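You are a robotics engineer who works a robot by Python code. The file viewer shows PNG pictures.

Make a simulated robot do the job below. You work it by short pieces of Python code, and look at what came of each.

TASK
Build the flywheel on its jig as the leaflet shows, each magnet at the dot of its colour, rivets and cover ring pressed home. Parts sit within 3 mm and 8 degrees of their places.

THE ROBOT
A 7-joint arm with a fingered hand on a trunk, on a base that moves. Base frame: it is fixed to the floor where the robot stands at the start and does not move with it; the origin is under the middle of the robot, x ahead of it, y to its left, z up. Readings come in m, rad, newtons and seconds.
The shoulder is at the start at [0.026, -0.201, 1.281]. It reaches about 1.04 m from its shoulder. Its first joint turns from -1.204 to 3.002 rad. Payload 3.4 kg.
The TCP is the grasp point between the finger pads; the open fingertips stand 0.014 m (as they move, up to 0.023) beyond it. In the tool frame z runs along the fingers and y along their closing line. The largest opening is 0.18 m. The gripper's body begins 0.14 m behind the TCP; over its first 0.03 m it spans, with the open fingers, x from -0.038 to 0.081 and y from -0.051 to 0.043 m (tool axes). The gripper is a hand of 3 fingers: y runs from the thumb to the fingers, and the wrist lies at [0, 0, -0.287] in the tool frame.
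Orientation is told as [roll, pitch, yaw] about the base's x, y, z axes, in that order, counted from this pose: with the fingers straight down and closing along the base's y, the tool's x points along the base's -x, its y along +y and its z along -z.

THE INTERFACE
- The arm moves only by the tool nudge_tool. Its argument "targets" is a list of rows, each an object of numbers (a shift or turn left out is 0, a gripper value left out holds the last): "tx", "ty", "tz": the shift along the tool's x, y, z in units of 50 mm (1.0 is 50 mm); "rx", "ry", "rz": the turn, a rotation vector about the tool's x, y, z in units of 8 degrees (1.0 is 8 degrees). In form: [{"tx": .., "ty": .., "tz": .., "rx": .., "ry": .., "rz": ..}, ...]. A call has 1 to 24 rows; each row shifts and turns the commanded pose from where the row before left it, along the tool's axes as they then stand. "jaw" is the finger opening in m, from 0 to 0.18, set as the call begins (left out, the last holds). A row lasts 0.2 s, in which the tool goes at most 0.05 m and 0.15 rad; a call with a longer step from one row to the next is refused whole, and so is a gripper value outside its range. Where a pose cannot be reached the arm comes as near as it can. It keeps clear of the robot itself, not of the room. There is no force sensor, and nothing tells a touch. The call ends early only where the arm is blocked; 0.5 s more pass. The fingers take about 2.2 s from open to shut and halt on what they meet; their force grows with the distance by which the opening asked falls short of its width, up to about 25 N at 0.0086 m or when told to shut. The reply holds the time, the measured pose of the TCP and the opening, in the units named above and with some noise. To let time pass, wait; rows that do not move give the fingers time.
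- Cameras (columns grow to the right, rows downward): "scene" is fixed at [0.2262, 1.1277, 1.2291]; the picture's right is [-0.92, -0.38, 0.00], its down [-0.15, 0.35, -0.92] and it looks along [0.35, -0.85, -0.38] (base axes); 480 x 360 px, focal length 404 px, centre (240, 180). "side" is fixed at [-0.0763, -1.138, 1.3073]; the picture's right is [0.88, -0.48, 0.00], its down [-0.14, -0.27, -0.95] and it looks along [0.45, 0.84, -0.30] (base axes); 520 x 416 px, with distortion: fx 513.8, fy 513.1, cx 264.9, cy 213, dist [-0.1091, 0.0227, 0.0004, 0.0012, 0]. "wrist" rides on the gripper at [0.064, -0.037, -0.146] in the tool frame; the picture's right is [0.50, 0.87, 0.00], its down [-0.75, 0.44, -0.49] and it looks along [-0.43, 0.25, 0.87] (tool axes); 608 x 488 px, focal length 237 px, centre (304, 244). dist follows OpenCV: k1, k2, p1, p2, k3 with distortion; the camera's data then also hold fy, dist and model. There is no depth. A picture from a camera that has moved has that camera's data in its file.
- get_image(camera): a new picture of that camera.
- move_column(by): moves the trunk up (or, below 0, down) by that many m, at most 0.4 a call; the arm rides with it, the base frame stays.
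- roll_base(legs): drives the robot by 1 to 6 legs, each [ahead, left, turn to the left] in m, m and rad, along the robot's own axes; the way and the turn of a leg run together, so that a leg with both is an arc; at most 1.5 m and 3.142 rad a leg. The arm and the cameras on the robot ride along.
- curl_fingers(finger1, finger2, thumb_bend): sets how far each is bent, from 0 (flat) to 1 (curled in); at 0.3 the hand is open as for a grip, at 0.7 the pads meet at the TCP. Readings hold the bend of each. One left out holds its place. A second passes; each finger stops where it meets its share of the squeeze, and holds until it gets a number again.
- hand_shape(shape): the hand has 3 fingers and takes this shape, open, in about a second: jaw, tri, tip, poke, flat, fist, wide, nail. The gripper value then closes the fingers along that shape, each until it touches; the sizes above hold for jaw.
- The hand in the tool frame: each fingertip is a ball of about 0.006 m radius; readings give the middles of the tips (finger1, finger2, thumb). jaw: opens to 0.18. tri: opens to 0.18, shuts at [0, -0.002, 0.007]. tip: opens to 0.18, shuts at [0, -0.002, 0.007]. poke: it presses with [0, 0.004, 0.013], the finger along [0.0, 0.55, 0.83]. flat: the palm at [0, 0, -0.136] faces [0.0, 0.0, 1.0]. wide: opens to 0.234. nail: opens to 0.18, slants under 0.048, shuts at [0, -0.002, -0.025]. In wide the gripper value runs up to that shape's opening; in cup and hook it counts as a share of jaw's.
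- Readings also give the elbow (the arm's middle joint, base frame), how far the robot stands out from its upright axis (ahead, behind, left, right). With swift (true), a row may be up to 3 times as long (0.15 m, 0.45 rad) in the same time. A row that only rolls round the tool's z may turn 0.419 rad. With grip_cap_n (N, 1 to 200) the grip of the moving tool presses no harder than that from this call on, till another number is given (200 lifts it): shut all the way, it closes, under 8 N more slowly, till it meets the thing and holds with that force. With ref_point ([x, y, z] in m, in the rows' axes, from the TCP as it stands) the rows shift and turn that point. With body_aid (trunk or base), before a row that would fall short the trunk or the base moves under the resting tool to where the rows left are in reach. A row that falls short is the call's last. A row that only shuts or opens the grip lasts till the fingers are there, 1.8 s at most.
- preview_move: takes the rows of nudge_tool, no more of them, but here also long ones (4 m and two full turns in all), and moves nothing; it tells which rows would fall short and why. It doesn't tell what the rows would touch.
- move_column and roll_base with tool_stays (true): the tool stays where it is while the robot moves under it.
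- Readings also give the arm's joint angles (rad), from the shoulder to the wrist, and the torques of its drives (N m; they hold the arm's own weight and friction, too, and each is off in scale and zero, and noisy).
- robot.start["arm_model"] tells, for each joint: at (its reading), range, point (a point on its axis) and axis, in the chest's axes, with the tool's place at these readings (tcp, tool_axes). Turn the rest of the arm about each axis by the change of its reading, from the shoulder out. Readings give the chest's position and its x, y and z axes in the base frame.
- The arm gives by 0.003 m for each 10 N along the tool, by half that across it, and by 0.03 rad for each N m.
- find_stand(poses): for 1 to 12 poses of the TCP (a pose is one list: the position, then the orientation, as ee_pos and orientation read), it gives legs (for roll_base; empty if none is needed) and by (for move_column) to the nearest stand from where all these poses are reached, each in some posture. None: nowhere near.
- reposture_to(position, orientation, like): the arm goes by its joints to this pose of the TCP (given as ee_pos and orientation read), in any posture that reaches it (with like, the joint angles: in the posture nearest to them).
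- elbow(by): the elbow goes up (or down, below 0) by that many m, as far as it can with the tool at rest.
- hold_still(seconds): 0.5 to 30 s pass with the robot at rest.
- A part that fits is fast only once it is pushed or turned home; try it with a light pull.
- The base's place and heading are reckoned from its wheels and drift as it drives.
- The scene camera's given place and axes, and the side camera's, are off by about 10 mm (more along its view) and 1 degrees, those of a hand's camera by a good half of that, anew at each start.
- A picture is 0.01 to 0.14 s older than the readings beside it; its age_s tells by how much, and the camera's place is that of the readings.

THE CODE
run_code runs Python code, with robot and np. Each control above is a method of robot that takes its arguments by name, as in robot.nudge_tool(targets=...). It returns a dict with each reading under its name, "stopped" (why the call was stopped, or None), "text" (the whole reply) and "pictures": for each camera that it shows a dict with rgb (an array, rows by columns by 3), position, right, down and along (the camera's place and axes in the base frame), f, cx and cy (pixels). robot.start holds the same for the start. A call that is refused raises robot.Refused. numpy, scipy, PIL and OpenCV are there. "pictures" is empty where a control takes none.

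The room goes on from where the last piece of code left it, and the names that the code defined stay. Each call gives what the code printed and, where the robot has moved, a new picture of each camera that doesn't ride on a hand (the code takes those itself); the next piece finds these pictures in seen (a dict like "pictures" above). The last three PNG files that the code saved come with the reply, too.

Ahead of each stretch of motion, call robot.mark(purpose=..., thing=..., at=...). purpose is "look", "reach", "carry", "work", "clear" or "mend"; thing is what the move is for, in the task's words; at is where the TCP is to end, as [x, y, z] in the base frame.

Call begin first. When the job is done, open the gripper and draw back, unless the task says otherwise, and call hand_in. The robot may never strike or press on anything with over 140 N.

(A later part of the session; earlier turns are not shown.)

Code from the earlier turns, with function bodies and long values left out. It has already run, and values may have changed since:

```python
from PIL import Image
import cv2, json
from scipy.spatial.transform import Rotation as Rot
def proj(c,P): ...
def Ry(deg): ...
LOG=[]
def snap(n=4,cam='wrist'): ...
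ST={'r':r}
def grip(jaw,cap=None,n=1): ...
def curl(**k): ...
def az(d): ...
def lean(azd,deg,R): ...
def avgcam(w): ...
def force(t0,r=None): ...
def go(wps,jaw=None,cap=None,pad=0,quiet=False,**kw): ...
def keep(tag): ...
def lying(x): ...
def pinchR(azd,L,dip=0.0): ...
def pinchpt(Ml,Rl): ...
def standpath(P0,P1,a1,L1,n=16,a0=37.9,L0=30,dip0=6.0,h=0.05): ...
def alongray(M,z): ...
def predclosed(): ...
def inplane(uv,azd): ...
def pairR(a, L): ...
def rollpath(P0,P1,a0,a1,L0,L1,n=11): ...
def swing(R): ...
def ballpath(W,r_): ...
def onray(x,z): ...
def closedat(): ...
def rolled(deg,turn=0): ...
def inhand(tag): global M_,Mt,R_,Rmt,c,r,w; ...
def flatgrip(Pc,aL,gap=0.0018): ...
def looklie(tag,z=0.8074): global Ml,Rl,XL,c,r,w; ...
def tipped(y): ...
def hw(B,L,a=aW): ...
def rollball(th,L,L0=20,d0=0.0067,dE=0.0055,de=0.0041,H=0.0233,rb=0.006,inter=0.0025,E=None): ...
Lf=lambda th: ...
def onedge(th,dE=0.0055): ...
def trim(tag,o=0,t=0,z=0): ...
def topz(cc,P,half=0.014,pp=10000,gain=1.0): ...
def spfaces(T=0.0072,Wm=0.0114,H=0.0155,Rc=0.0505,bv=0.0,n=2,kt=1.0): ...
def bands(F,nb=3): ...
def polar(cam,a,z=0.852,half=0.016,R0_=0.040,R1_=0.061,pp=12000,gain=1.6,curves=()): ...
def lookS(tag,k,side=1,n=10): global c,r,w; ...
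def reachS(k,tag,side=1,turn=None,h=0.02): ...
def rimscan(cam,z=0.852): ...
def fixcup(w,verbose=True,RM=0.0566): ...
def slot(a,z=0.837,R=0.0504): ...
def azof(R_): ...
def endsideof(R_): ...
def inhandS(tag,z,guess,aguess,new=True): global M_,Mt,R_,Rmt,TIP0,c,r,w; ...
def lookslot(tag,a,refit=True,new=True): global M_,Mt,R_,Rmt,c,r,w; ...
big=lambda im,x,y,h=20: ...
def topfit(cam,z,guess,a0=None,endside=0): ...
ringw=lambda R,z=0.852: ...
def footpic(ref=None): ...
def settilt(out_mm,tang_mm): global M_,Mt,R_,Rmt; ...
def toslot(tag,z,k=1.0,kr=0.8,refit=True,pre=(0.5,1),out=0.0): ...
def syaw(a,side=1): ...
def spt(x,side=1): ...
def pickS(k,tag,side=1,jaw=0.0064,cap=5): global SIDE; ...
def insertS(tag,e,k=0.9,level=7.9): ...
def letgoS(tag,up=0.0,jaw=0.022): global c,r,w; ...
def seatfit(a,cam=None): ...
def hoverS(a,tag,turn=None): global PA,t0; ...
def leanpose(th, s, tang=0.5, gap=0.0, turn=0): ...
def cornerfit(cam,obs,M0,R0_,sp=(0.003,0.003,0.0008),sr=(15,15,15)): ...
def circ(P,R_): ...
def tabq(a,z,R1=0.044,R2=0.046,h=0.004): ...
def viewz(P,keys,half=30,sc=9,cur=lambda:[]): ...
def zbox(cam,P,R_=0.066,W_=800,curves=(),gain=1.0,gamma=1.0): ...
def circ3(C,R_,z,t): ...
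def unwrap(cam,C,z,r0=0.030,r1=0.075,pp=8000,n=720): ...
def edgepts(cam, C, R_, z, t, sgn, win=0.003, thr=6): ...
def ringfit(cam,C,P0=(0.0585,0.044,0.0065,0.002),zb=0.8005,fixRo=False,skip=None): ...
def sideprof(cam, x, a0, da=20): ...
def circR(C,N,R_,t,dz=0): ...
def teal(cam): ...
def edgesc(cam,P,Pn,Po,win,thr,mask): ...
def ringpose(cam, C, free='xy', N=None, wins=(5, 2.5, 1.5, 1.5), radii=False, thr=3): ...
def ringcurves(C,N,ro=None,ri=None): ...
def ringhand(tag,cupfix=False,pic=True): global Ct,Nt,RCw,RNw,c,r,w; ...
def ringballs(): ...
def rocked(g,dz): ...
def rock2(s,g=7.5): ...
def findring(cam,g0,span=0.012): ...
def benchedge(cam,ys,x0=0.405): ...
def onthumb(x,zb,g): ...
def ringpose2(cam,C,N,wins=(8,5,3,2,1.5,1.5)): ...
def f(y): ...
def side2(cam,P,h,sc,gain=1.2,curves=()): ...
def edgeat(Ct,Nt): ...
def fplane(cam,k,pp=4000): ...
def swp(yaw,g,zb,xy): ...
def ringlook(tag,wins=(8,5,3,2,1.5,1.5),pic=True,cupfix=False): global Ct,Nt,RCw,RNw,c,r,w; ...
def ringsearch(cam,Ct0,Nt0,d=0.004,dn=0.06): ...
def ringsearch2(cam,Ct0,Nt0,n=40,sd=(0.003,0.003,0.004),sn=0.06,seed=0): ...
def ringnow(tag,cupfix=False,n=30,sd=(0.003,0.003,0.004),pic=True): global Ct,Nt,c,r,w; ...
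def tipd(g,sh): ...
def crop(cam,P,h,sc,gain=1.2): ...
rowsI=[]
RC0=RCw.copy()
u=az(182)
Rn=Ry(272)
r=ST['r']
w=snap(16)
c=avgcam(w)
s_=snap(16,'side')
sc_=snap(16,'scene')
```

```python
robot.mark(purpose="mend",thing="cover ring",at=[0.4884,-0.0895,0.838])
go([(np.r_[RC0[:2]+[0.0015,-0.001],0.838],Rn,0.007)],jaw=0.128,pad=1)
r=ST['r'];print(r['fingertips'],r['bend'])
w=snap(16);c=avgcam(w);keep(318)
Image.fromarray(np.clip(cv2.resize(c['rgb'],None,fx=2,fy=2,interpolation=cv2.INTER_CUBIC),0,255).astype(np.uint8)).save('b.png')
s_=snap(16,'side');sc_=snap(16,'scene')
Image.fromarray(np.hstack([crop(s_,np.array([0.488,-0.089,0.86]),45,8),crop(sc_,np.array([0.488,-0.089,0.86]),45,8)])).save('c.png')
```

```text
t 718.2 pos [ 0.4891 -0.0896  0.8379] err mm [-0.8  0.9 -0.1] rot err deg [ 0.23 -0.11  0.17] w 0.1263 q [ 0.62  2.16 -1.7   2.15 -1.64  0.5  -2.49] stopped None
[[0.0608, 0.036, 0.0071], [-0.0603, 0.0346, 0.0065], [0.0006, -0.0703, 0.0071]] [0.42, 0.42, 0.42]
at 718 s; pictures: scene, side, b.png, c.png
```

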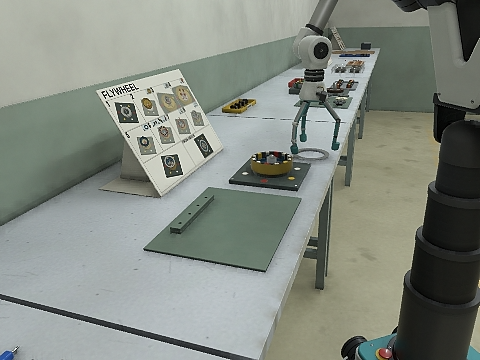

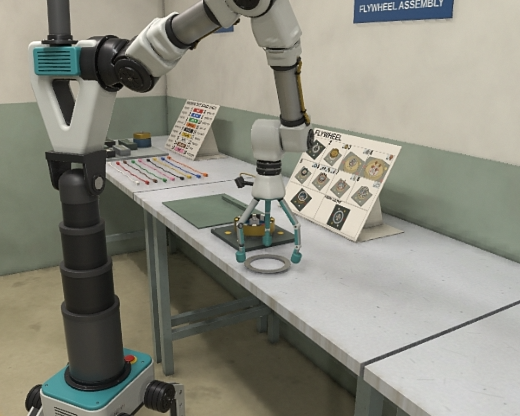

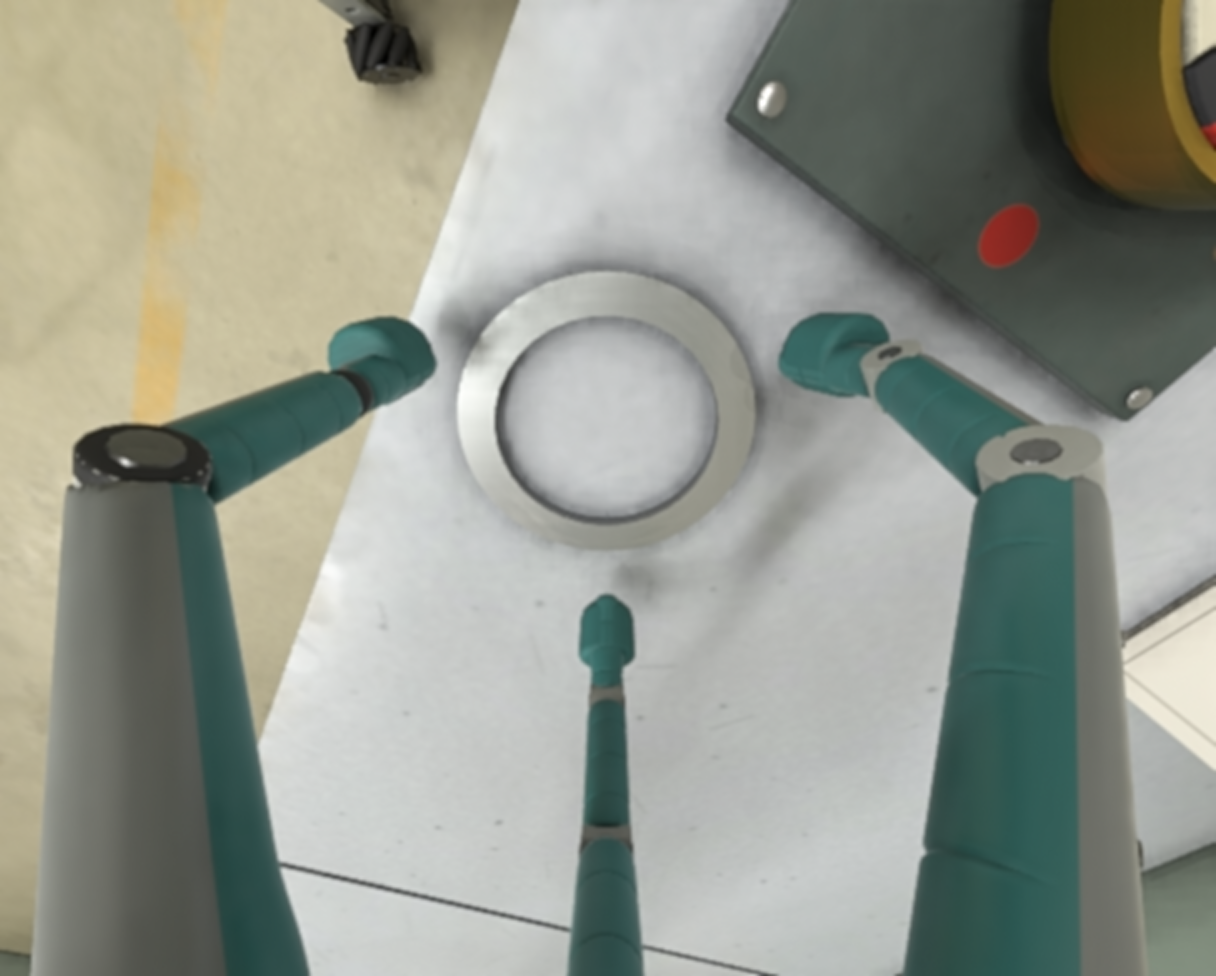

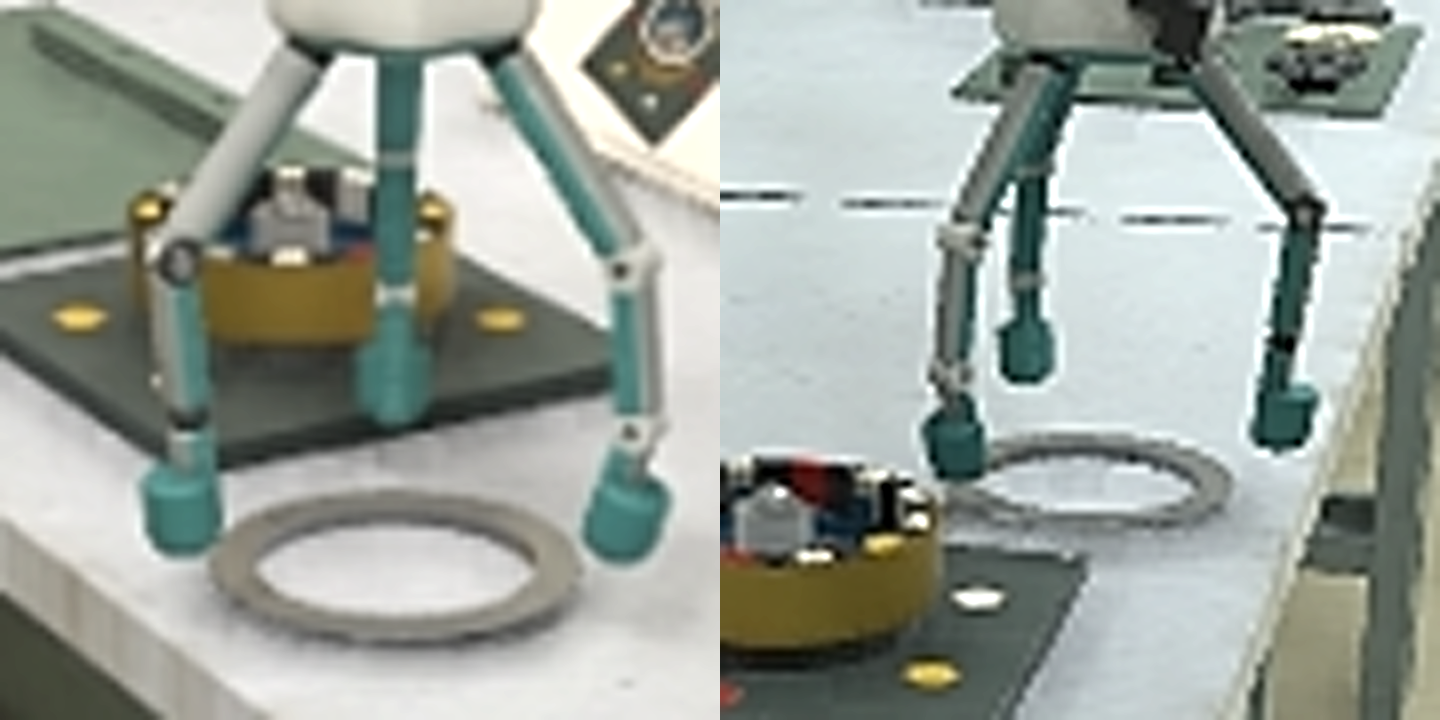

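```python
Ct=c['Rt'].T@(RC0-c['tcp']);Nt=c['Rt'].T@np.array([0,0,1.])
ringlook(318,pic=False)
def backp(cam,uv,z):
    d=np.array(cam['along'])+np.array(cam['right'])*(uv[0]-cam['cx'])/cam['f']+np.array(cam['down'])*(uv[1]-cam['cy'])/cam['f']
    p0=np.array(cam['position']);return p0+d*(z-p0[2])/d[2]
im=c['rgb'];yb=(im[...,0]+im[...,1])/2-im[...,2];pts=[]
for v in list(range(10,150,10))+list(range(250,360,10)):
    u0=int(260-v*258/750);seg=yb[v,u0-12:u0+12];hi,lo=seg[:4].mean(),seg[-4:].mean()
    k=((seg-lo)/(hi-lo)).clip(0,1).sum();pts.append(backp(c,(u0-12+k-0.5,v),0.8005))
pts=np.array(pts);pf=np.polyfit(pts[:,1],pts[:,0],1);print(pf,np.degrees(np.arctan(pf[0])),np.polyval(pf,-0.09),(pts[:,0]-np.polyval(pf,pts[:,1])).std())
Mt=np.array([0,0.0313,0.007])
def poseM(Mw,al):
    R_=lean(182,al,Rn);return np.array(Mw)-R_@Mt,R_
for al in (0,5.2,-20):
    p_,R_=poseM([0.48,-0.09,0.8073],al);print(al,p_.round(4),[(p_+R_@np.array([0.0625*np.cos(np.radians(a_)),0.0625*np.sin(np.radians(a_)),0.007])).round(4) for a_ in (30,150,270)])
```

```text
ring [ 0.4887 -0.0896  0.8069] tilt 0.3 to az 85 low [ 0.4952 -0.0313  0.8066] fit [120, 120] 0.1
in hand [ 0.2 -0.3 31. ] [ 0.009  0.003 -1.   ] edge (r,h) [(58.7, -24.5), (58.4, -23.6), (59.0, -23.8)] tips r [70.7 69.5 70.3] [0.42, 0.42, 0.42]
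balls [[522.5, -27.8, 831.1], [525.8, -148.8, 831.2], [418.6, -92.0, 830.6]] F [-0.  -0.2  1. ]
[-0.0396  0.4007] -2.269864302194992 0.40422428856625975 0.0002728855485648126
0 [ 0.4487 -0.0911  0.8143] [array([ 0.4781, -0.0359,  0.8073]), array([ 0.4818, -0.1441,  0.8073]), array([ 0.3863, -0.0933,  0.8073])]
5.2 [ 0.4482 -0.0911  0.8114] [array([ 0.4781, -0.0359,  0.8073]), array([ 0.4818, -0.1441,  0.8073]), array([ 0.3866, -0.0933,  0.7988])]
-20 [ 0.453  -0.0909  0.8246] [array([ 0.4781, -0.0359,  0.8073]), array([ 0.4818, -0.1441,  0.8073]), array([ 0.3919, -0.0931,  0.8394])]
at 718 s; pictures: none, as the robot has not moved
```

```python
robot.mark(purpose="mend",thing="cover ring",at=[0.449,-0.090,0.812])
p0=ST['p'].copy()
pB,RB=poseM([0.4808,-0.0892,0.8076],5.2)
go([(np.r_[p0[:2],0.821],Rn,0.012),(np.r_[p0[:2]-[0.002,0],0.8155],Rn,0.004),([0.460,-0.0903,0.8152],Rn,0.008),(pB,RB,0.004)],jaw=0.124,cap=8)
Ct=np.array([0,0.009,0.004]);Nt=RB.T@np.array([0,0,1.])
ringlook(319);ringballs()
```

```text
t 721.0 pos [ 0.4477 -0.0898  0.8131] err mm [-1.3  0.5  1.4] rot err deg [ 0.06 -0.18  0.17] w 0.1231 q [ 0.76  2.16 -1.88  2.26 -2.14  0.47 -2.07] stopped None
ring [ 0.4614 -0.0895  0.8075] tilt 0.3 to az 113 low [ 0.4388 -0.0354  0.8072] fit [108, 120] 0.1
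in hand [-0.1 12.7  6. ] [ 0.004  0.092 -0.996] edge (r,h) [(63.9, -1.1), (64.1, -0.6), (45.7, 6.4)] tips r [69.3 68.8 68.9] [0.42, 0.42, 0.43]
balls [[480.1, -28.2, 809.5], [484.7, -148.6, 808.3], [380.3, -92.4, 799.4]] F [ 1.8 -1.3  4.9]
balls over ring top [ 2.2  0.4 -8. ] nominal [ 1.   0.5 -7.9] radial [64.2 63.4 81.2]
at 721 s; pictures: scene, side, a.png
```

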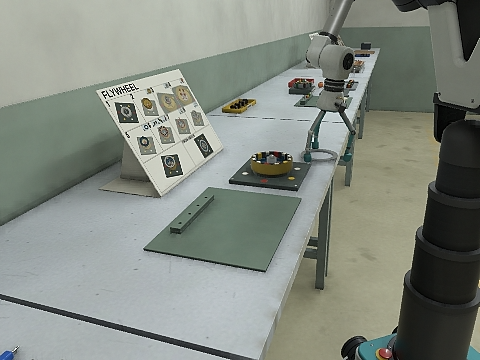

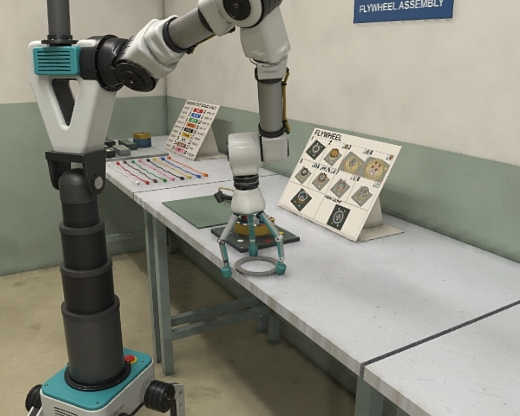

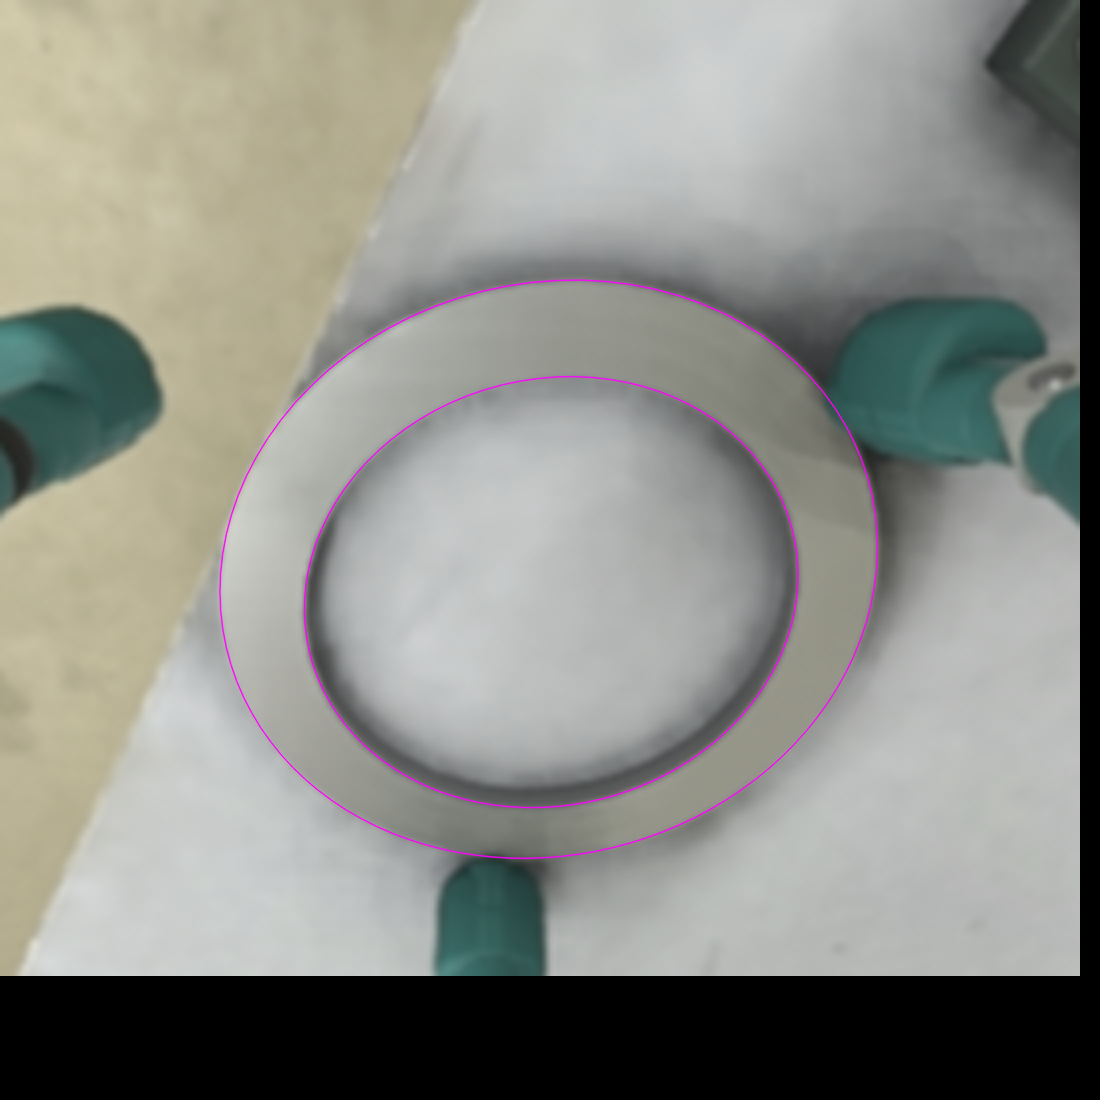

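```python
t1=list(ST['r']['joint torques'])
robot.mark(purpose="reach",thing="cover ring",at=[0.448,-0.090,0.812])
grip(0.111,6,1)
Ct=np.array([0,0.001,0.005])
ringlook(320);ringballs();print(force(t1))
```

```text
t 722.4 pos [ 0.4475 -0.0898  0.8134] err mm [-1.5  0.5  1.7] rot err deg [ 0.17 -0.01  0.22] w 0.1164 q [ 0.76  2.16 -1.88  2.26 -2.14  0.47 -2.08] stopped None
tips [[0.058, 0.0316, 0.0065], [-0.058, 0.0331, 0.0076], [-0.0003, -0.0622, 0.0081]] [0.44, 0.43, 0.45]
ring [ 0.4557 -0.0901  0.8076] tilt 0.3 to az 110 low [ 0.4365 -0.0347  0.8073] fit [107, 120] 0.1
in hand [-0.4  7.2  5.7] [ 0.004  0.093 -0.996] edge (r,h) [(61.5, -1.1), (62.3, -0.7), (51.3, 6.7)] tips r [66.  66.8 62.2] [0.44, 0.43, 0.45]
balls [[478.0, -30.8, 809.0], [483.8, -146.7, 808.2], [386.9, -92.6, 798.7]] F [ 1.7 -1.6  8.7]
balls over ring top [ 1.7  0.3 -8.8] nominal [ 1.1  0.7 -7.7] radial [63.3 63.2 68.8]
[-0.1 -0.3  3.8]
at 722 s; pictures: scene, side, a.png
```

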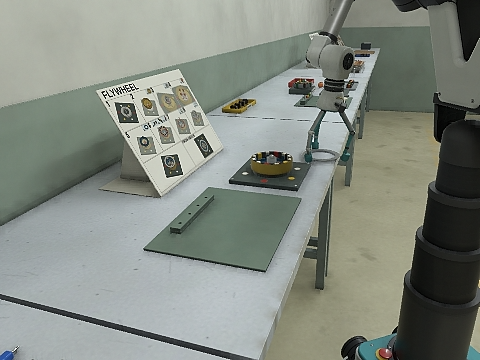

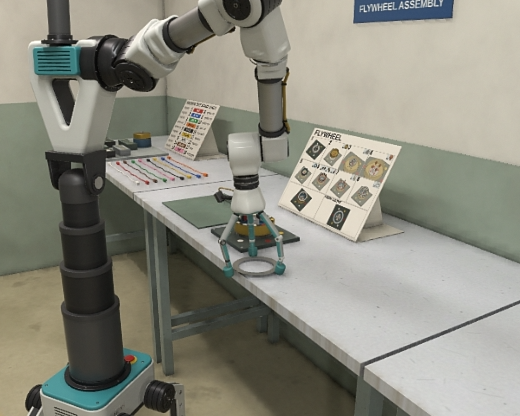

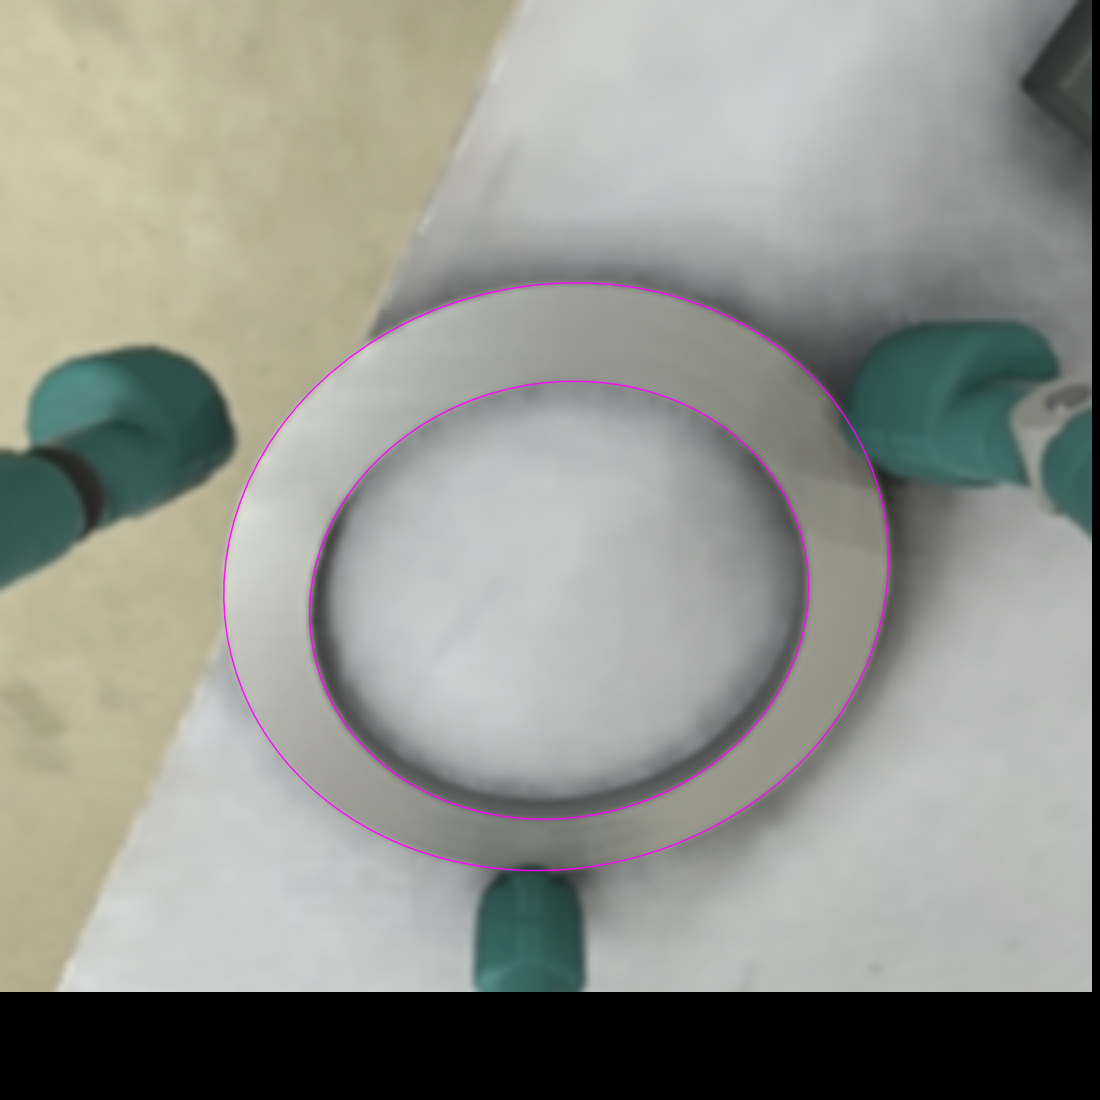

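```python
go([(ST['p']+[0.001,0,0.0022],None,0.003)],pad=3)
Ct=np.array([0,0.001,0.005])
ringlook(321);ringballs();print(force(t1))
```

```text
t 723.9 pos [ 0.4495 -0.091   0.8168] err mm [-0.5 -0.7  2.9] rot err deg [ 0.08 -0.53  0.22] w 0.1092 q [ 0.75  2.17 -1.87  2.27 -2.13  0.47 -2.08] stopped None
ring [ 0.4535 -0.0907  0.8068] tilt 0.3 to az 94 low [ 0.4489 -0.0322  0.8065] fit [99, 120] 0.1
in hand [0.1 2.5 9.8] [ 0.005  0.099 -0.995] edge (r,h) [(59.9, -5.8), (59.8, -5.3), (55.9, 3.0)] tips r [58.6 58.5 62.2] [0.47, 0.47, 0.45]
balls [[479.5, -39.9, 811.4], [482.9, -139.7, 811.9], [389.0, -93.5, 802.0]] F [ 2.3 -1.4 11.4]
balls over ring top [ 4.8  4.9 -4.7] nominal [ 5.9  5.4 -3.6] radial [57.1 57.1 64.5]
[ 0.6 -0.1  6.5]
at 724 s; pictures: scene, side, a.png
```

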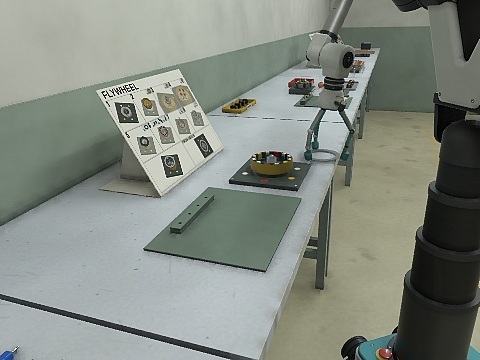

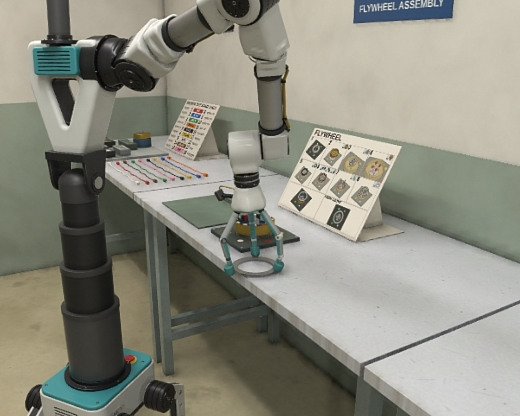

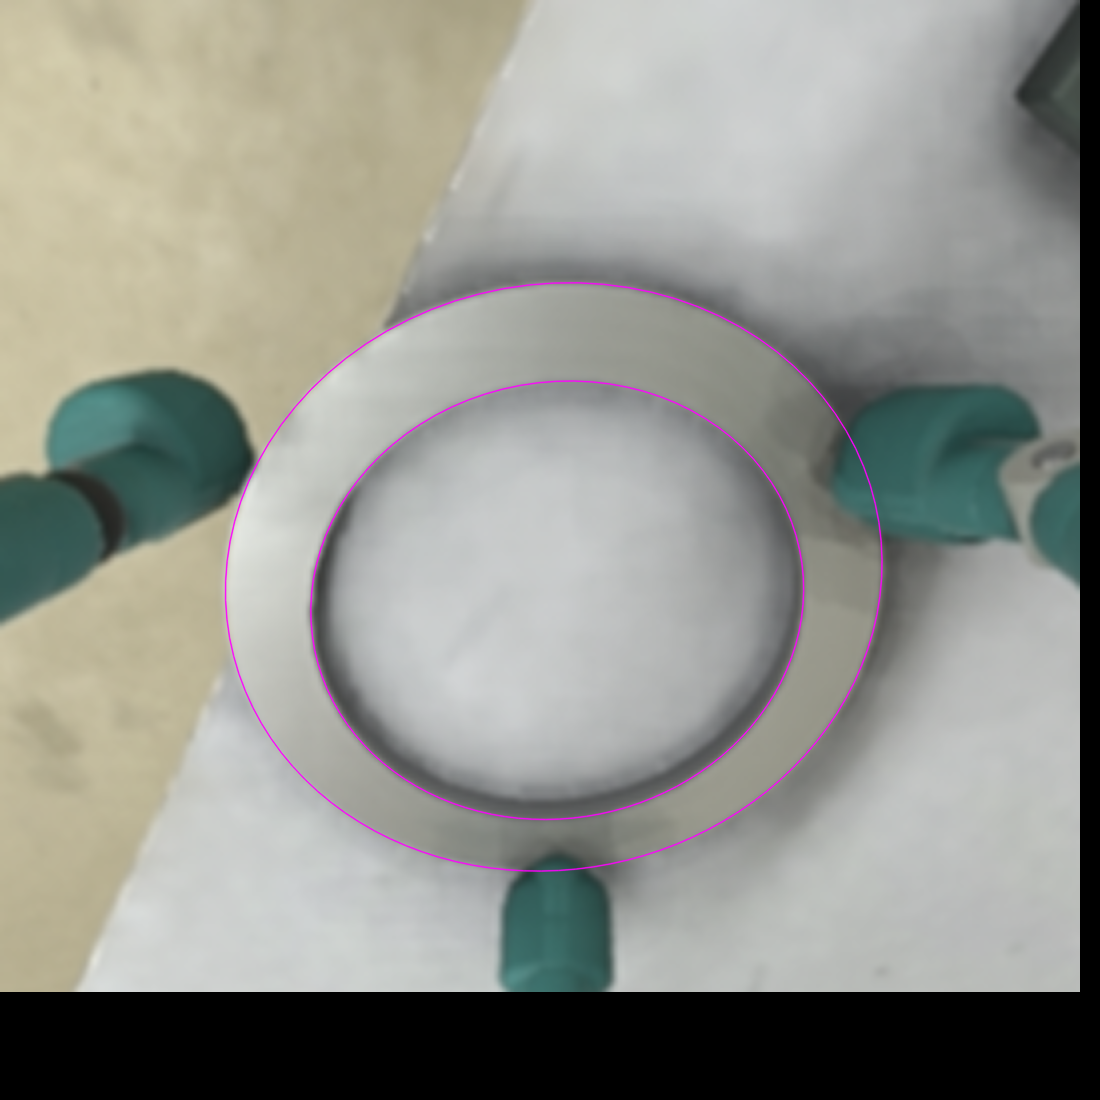

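```python
robot.mark(purpose="mend",thing="cover ring",at=[0.450,-0.091,0.812])
p0=ST['p'].copy();print(p0)
go([(p0+[0.001,0,0.003],None,0.004),(p0+[0.001,0,0.0031],None,0.004),(p0+[0.001,0,0.0032],None,0.004),(np.r_[p0[:2]+[0.001,0],0.8090],None,0.003)],jaw=0.119,cap=8)
Ct=np.array([0,0.002,0.005])
ringlook(322);ringballs();print(force(t1))
```

```text
[ 0.45   -0.0903  0.8139]
t 725.4 pos [ 0.4506 -0.0891  0.8122] err mm [-0.4  1.2  3.2] rot err deg [ 0.07 -0.24  0.22] w 0.1199 q [ 0.76  2.15 -1.88  2.26 -2.14  0.47 -2.07] stopped None
ring [ 0.4537 -0.0897  0.8074] tilt 0.0 to az 90 low [ 0.4527 -0.031   0.8074] fit [110, 120] 0.1
in hand [-0.1  2.9  4.1] [ 0.002  0.094 -0.996] edge (r,h) [(59.9, 0.2), (60.1, 0.5), (55.6, 8.4)] tips r [66.4 66.1 65.5] [0.44, 0.43, 0.44]
balls [[482.0, -31.0, 807.8], [486.0, -145.7, 807.4], [386.0, -91.8, 797.5]] F [ 1.3 -1.5 10.7]
balls over ring top [ 0.5 -0.  -9.9] nominal [-0.1 -0.4 -9. ] radial [65.2 64.7 67.7]
[-0.5 -0.2  5.8]
at 725 s; pictures: scene, side, a.png
```

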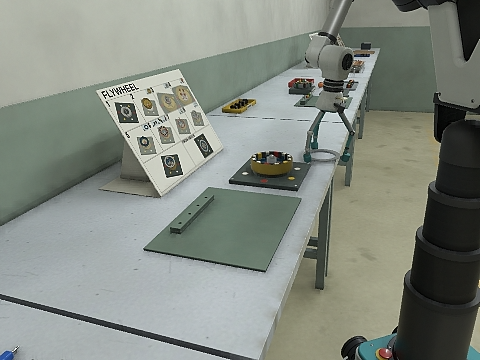

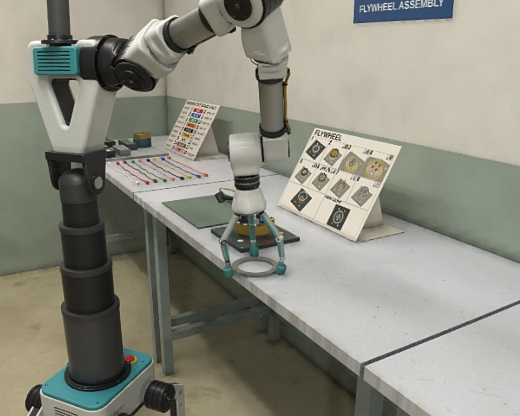

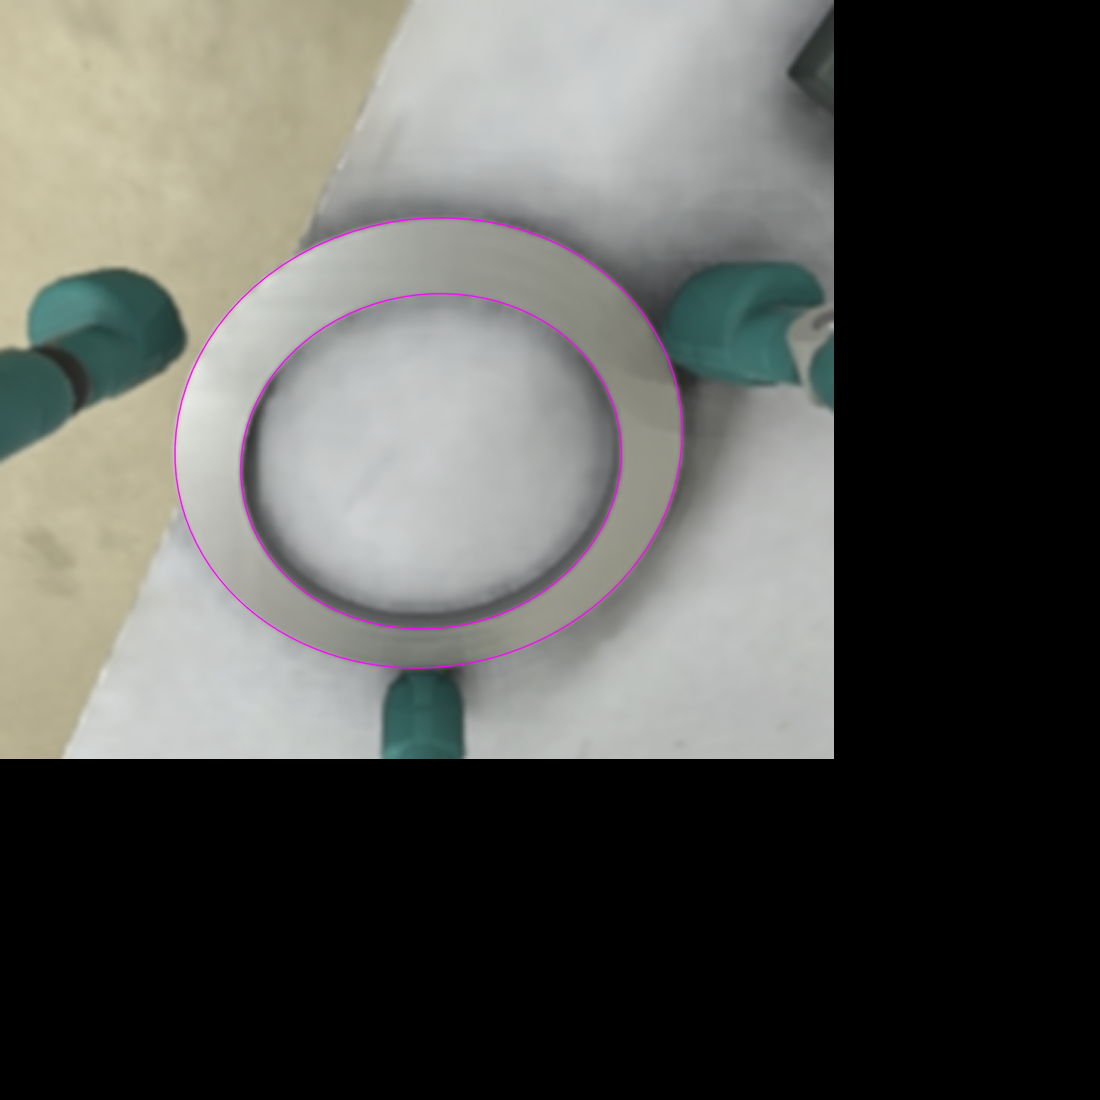

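```python
bn=lambda r_:0.3+(96-r_)/222.5
robot.mark(purpose="reach",thing="cover ring",at=[0.451,-0.090,0.812])
curl(finger1=bn(63.2),finger2=bn(63.2),thumb_bend=bn(53.0))
Ct=np.array([0,0.006,0.003])
ringlook(323);ringballs();print(force(t1))
```

```text
t 726.2 pos [ 0.4501 -0.0892  0.812 ] err mm [-0.9  1.1  3. ] rot err deg [ 0.01 -0.3   0.11] w 0.0891 q [ 0.76  2.15 -1.88  2.26 -2.15  0.47 -2.07] stopped None
tips [[0.0568, 0.0338, 0.0067], [-0.0567, 0.0344, 0.0072], [-0.0001, -0.0535, 0.0077]] [0.43, 0.44, 0.49]
ring [ 0.4583 -0.0891  0.8079] tilt 0.9 to az 14 low [ 0.5151 -0.0744  0.807 ] fit [100, 120] 0.1
in hand [-0.3  7.2  3.6] [ 0.003  0.113 -0.994] edge (r,h) [(61.7, 0.5), (62.1, 0.9), (51.2, 10.0)] tips r [66.1 66.3 53.5] [0.43, 0.44, 0.49]
balls [[483.0, -31.1, 807.5], [487.7, -144.5, 807.0], [398.3, -91.2, 797.9]] F [-0.3 -1.5 10.6]
balls over ring top [  0.1  -0.7 -10.9] nominal [ -0.5  -0.9 -11.2] radial [63.  62.8 59.8]
[-2.1 -0.2  5.7]
at 726 s; pictures: scene, side, a.png
```

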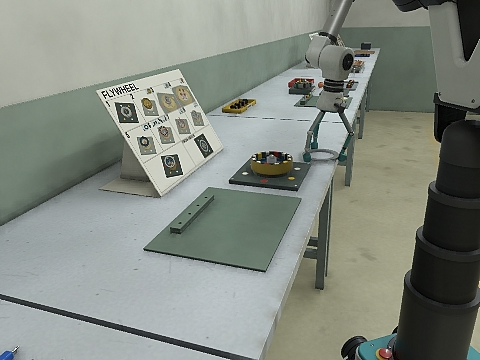

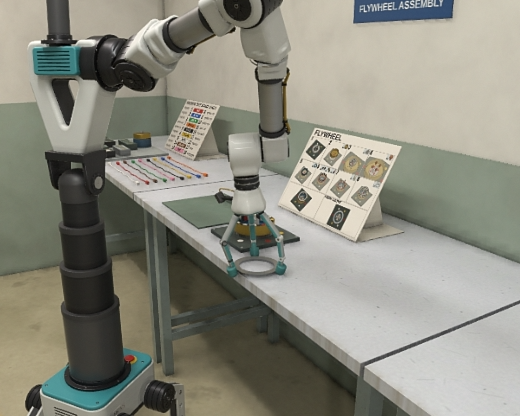

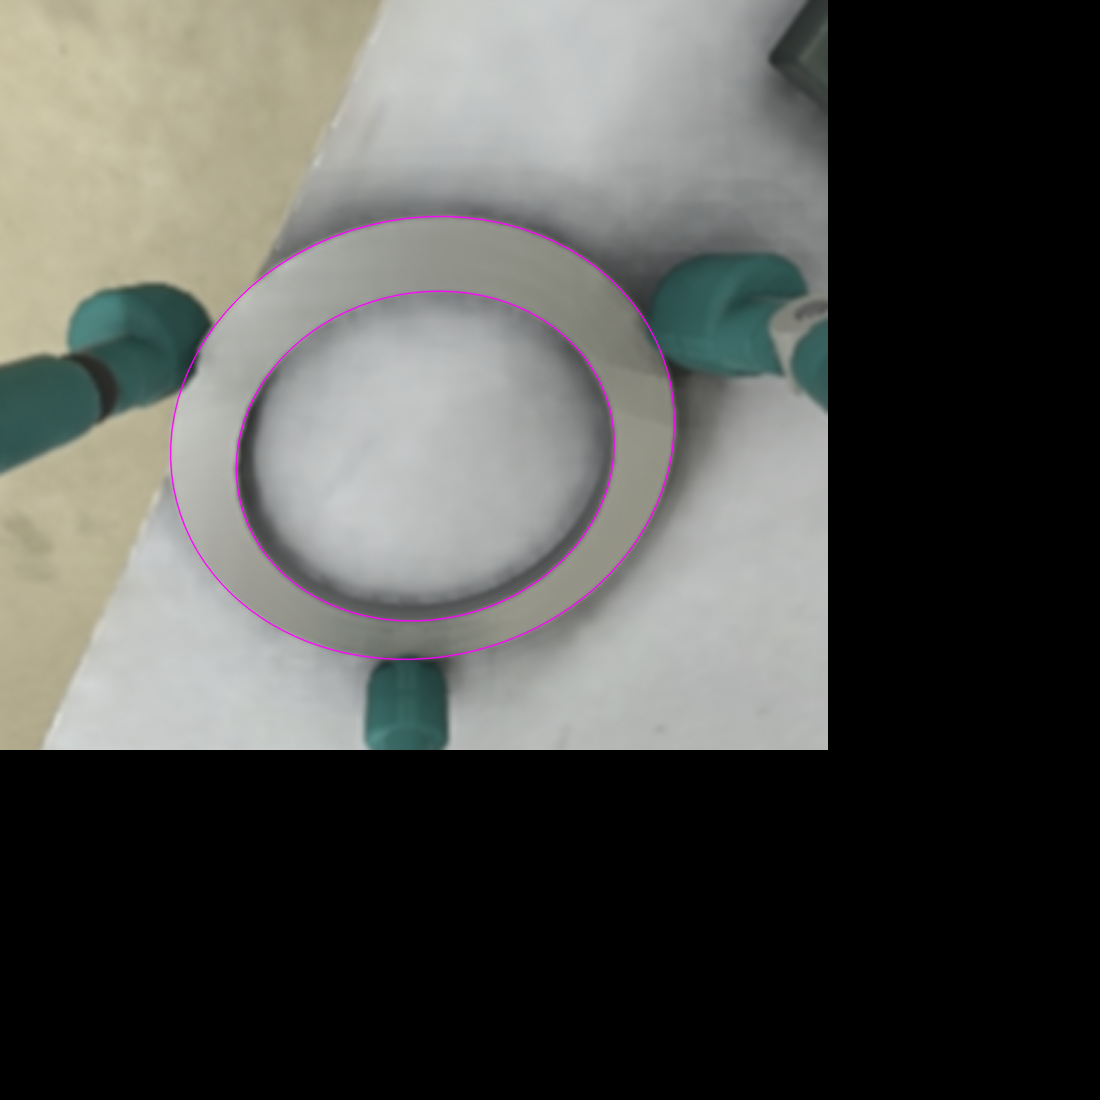

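```python
Mt=np.array([0,0.034,0.007]);M0=ST['p']+ST['R']@Mt;print(M0)
robot.mark(purpose="carry",thing="cover ring",at=[0.456,-0.090,0.818])
wp=[]
for al,dx in ((2.5,-0.0005),(-0.5,0),(-4,0.001),(-7,0.002),(-10,0.003)):
    p_,R_=poseM(M0+[dx,0,0],al);wp.append((p_,R_,0.01))
go(wp)
ringlook(324);ringballs();print(force(t1))
```

```text
[ 0.4855 -0.0891  0.8051]
t 727.7 pos [ 0.4541 -0.0903  0.8197] err mm [-2.1 -0.1  1.8] rot err deg [-0.04 -0.61  0.05] w 0.0906 q [ 0.52  2.07 -1.67  2.09 -1.48  0.55 -2.6 ] stopped None
ring [ 0.4613 -0.0892  0.8151] tilt 11.3 to az -9 low [ 0.5178 -0.1003  0.8036] fit [99, 120] 0.1
in hand [0.4 7.3 3. ] [-0.044  0.03  -0.999] edge (r,h) [(62.4, 5.7), (61.5, 0.9), (51.4, 5.8)] tips r [65.8 65.3 55.5] [0.44, 0.44, 0.48]
balls [[484.2, -32.1, 806.2], [488.1, -145.0, 807.5], [398.7, -91.6, 821.0]] F [ 0.6 -0.3  7. ]
balls over ring top [-6.1 -0.5 -6.3] nominal [-5.7 -0.9 -6.1] radial [61.9 62.4 62.6]
[-1.5  1.3  1.2]
at 728 s; pictures: scene, side, a.png
```

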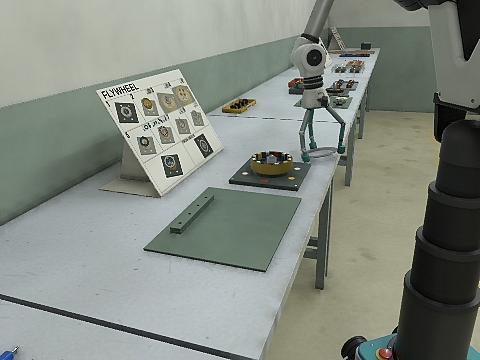

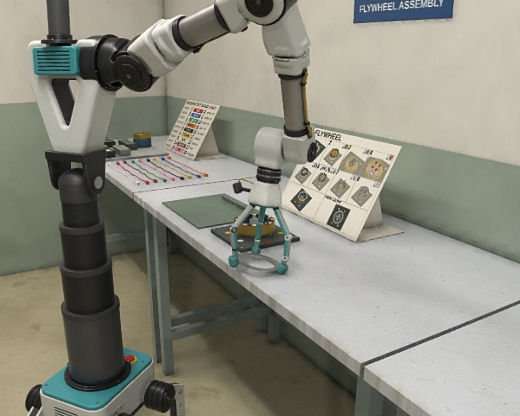

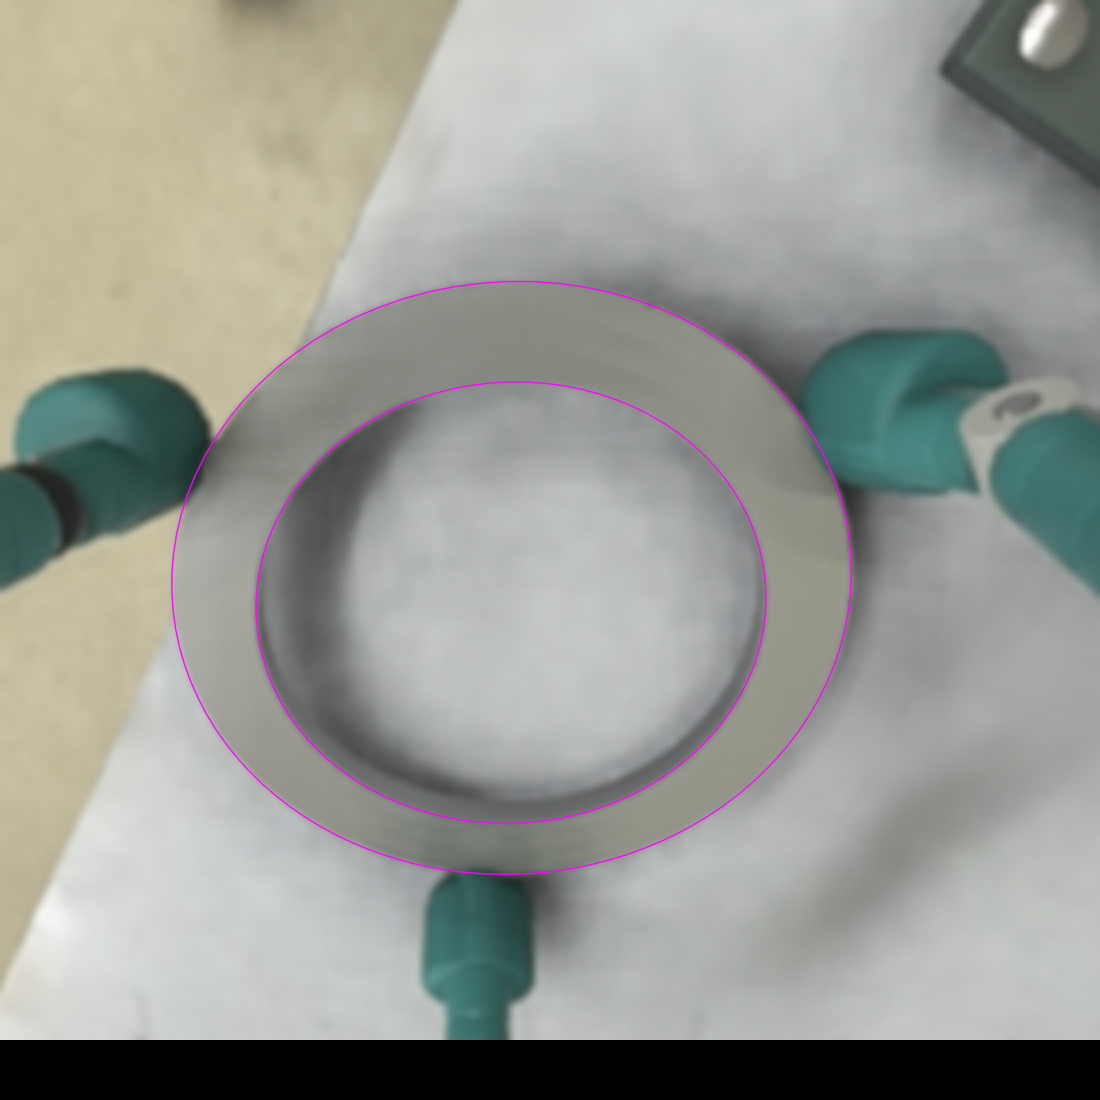

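```python
wp=[]
for al,dx,dz,ro in ((-12.5,0.0035,-0.0007,0.4),(-15,0.004,-0.001,0.7),(-17.5,0.0045,-0.001,0.7)):
    R_=lean(182,al,lean(272,ro,Rn));wp.append((M0+[dx,0,dz]-R_@Mt,R_,0.01))
go(wp)
ringlook(325);ringballs();print(force(t1))
```

```text
t 729.0 pos [ 0.4579 -0.0884  0.8245] err mm [-1.8  1.8  3.5] rot err deg [-0.46 -1.02  0.08] w 0.0887 q [ 0.54  2.03 -1.64  2.   -1.3   0.71 -2.75] stopped None
ring [ 0.4658 -0.0884  0.8197] tilt 17.3 to az -12 low [ 0.5207 -0.0995  0.8022] fit [100, 112] 0.1
in hand [0.6 7.9 1.8] [-0.065  0.004 -0.998] edge (r,h) [(62.7, 8.6), (61.6, 1.6), (50.8, 5.4)] tips r [64.6 66.2 53.4] [0.44, 0.44, 0.49]
balls [[486.7, -32.7, 808.2], [490.4, -145.4, 807.3], [405.7, -90.5, 832.5]] F [-0.1  0.7  5.7]
balls over ring top [-8.2 -1.2 -5.2] nominal [-8.6 -1.6 -5.5] radial [60.  63.3 61.3]
[-2.5  2.2  0.3]
at 729 s; pictures: scene, side, a.png
```

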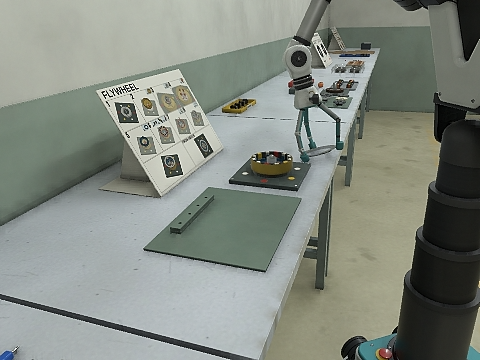

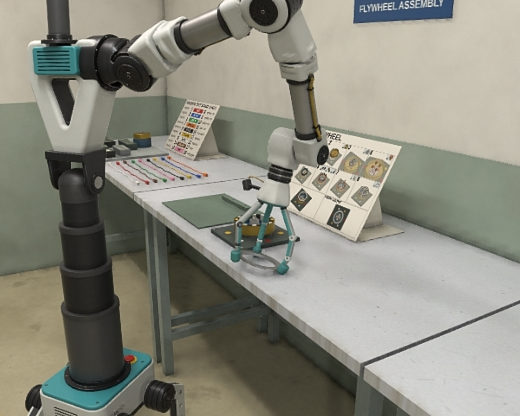

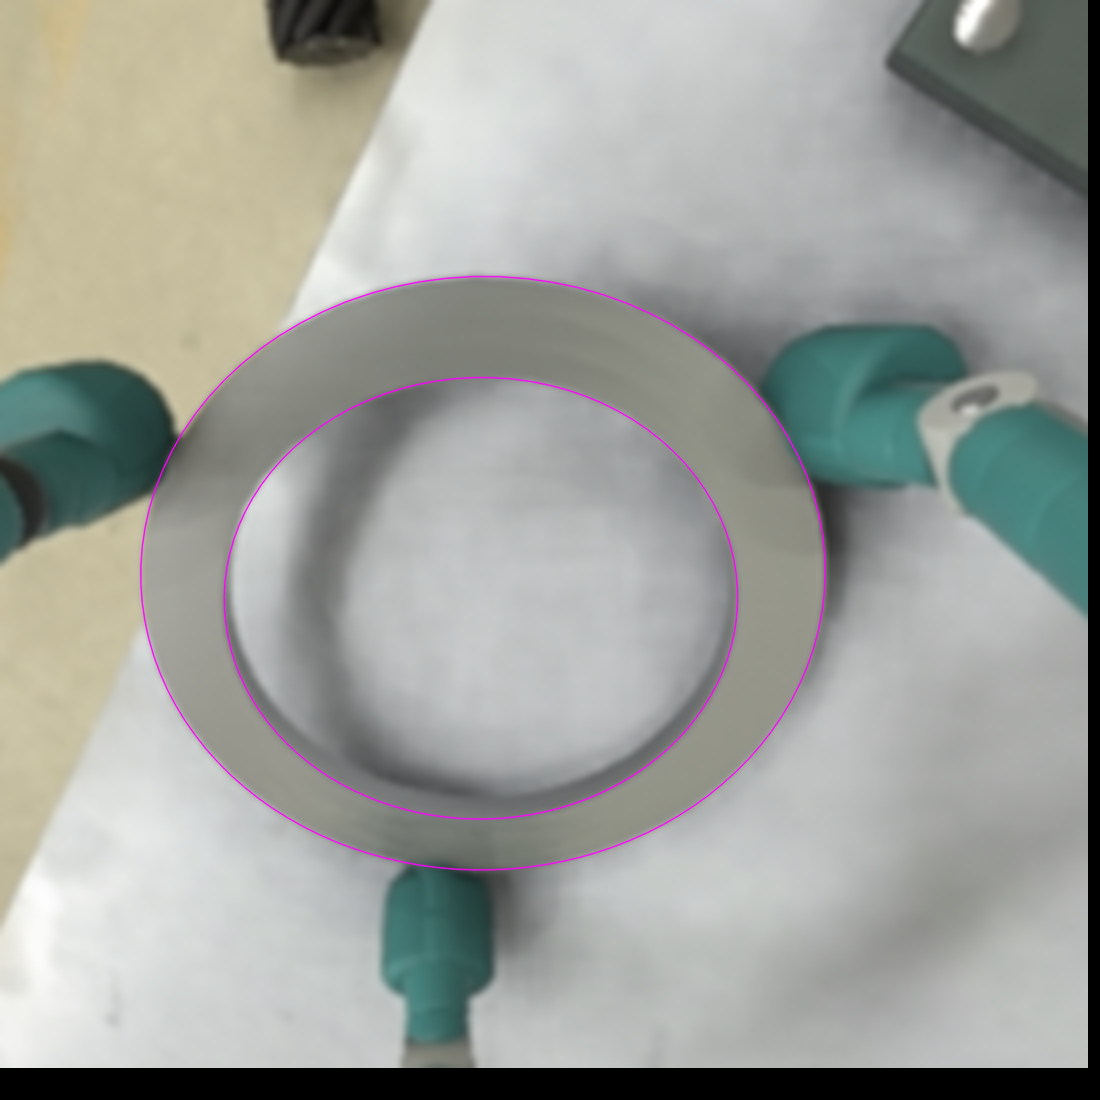

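```python
robot.mark(purpose="carry",thing="cover ring",at=[0.456,-0.081,0.823])
p0,Rs=ST['p'].copy(),ST['R'].copy();Cw=p0+Rs@Ct;print(Cw,RCw)
f2t=np.array([-0.0560,0.0325,0.007])
wp=[];N_=15
for i in range(1,N_+1):
    s=i/N_;Q=Rot.from_euler('z',-113*s,degrees=True).as_matrix()
    Cn=Cw+[-0.0145*s,0,0.0015*min(1,s*5)];wp.append((Cn+Q@(p0-Cw),Q@Rs,0.02))
print('end f2',(wp[-1][0]+wp[-1][1]@f2t).round(4),'tcp',wp[-1][0].round(4))
go(wp)
ringlook(326);ringballs()
```

```text
[ 0.4667 -0.0894  0.8169] [ 0.4658 -0.0884  0.8197]
end f2 [ 0.3917 -0.0894  0.8054] tcp [ 0.4541 -0.0826  0.8225]
t 732.6 pos [ 0.4522 -0.0811  0.8229] err mm [-1.9  1.5  0.4] rot err deg [ 0.2  -0.53  0.61] w 0.0855 q [ 0.87  2.28 -2.31  2.2  -0.46  0.08 -2.06] stopped None
ring [ 0.4498 -0.0813  0.8087] tilt 10.8 to az -132 low [ 0.4124 -0.1252  0.7977] fit [70, 70] 0.41
in hand [-2.7  5.  12.7] [-0.05  -0.134 -0.99 ] edge (r,h) [(58.3, 0.3), (63.4, -4.7), (53.2, -13.4)] tips r [62.6 65.6 53.4] [0.45, 0.44, 0.49]
balls [[493.5, -126.3, 806.5], [389.5, -89.5, 803.7], [471.1, -31.9, 832.3]] F [ 2.9 -0.9 12.4]
balls over ring top [-1.4  3.7 13.6] nominal [-0.7  4.7 14.5] radial [62.8 60.9 57.2]
at 733 s; pictures: scene, side, a.png
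```

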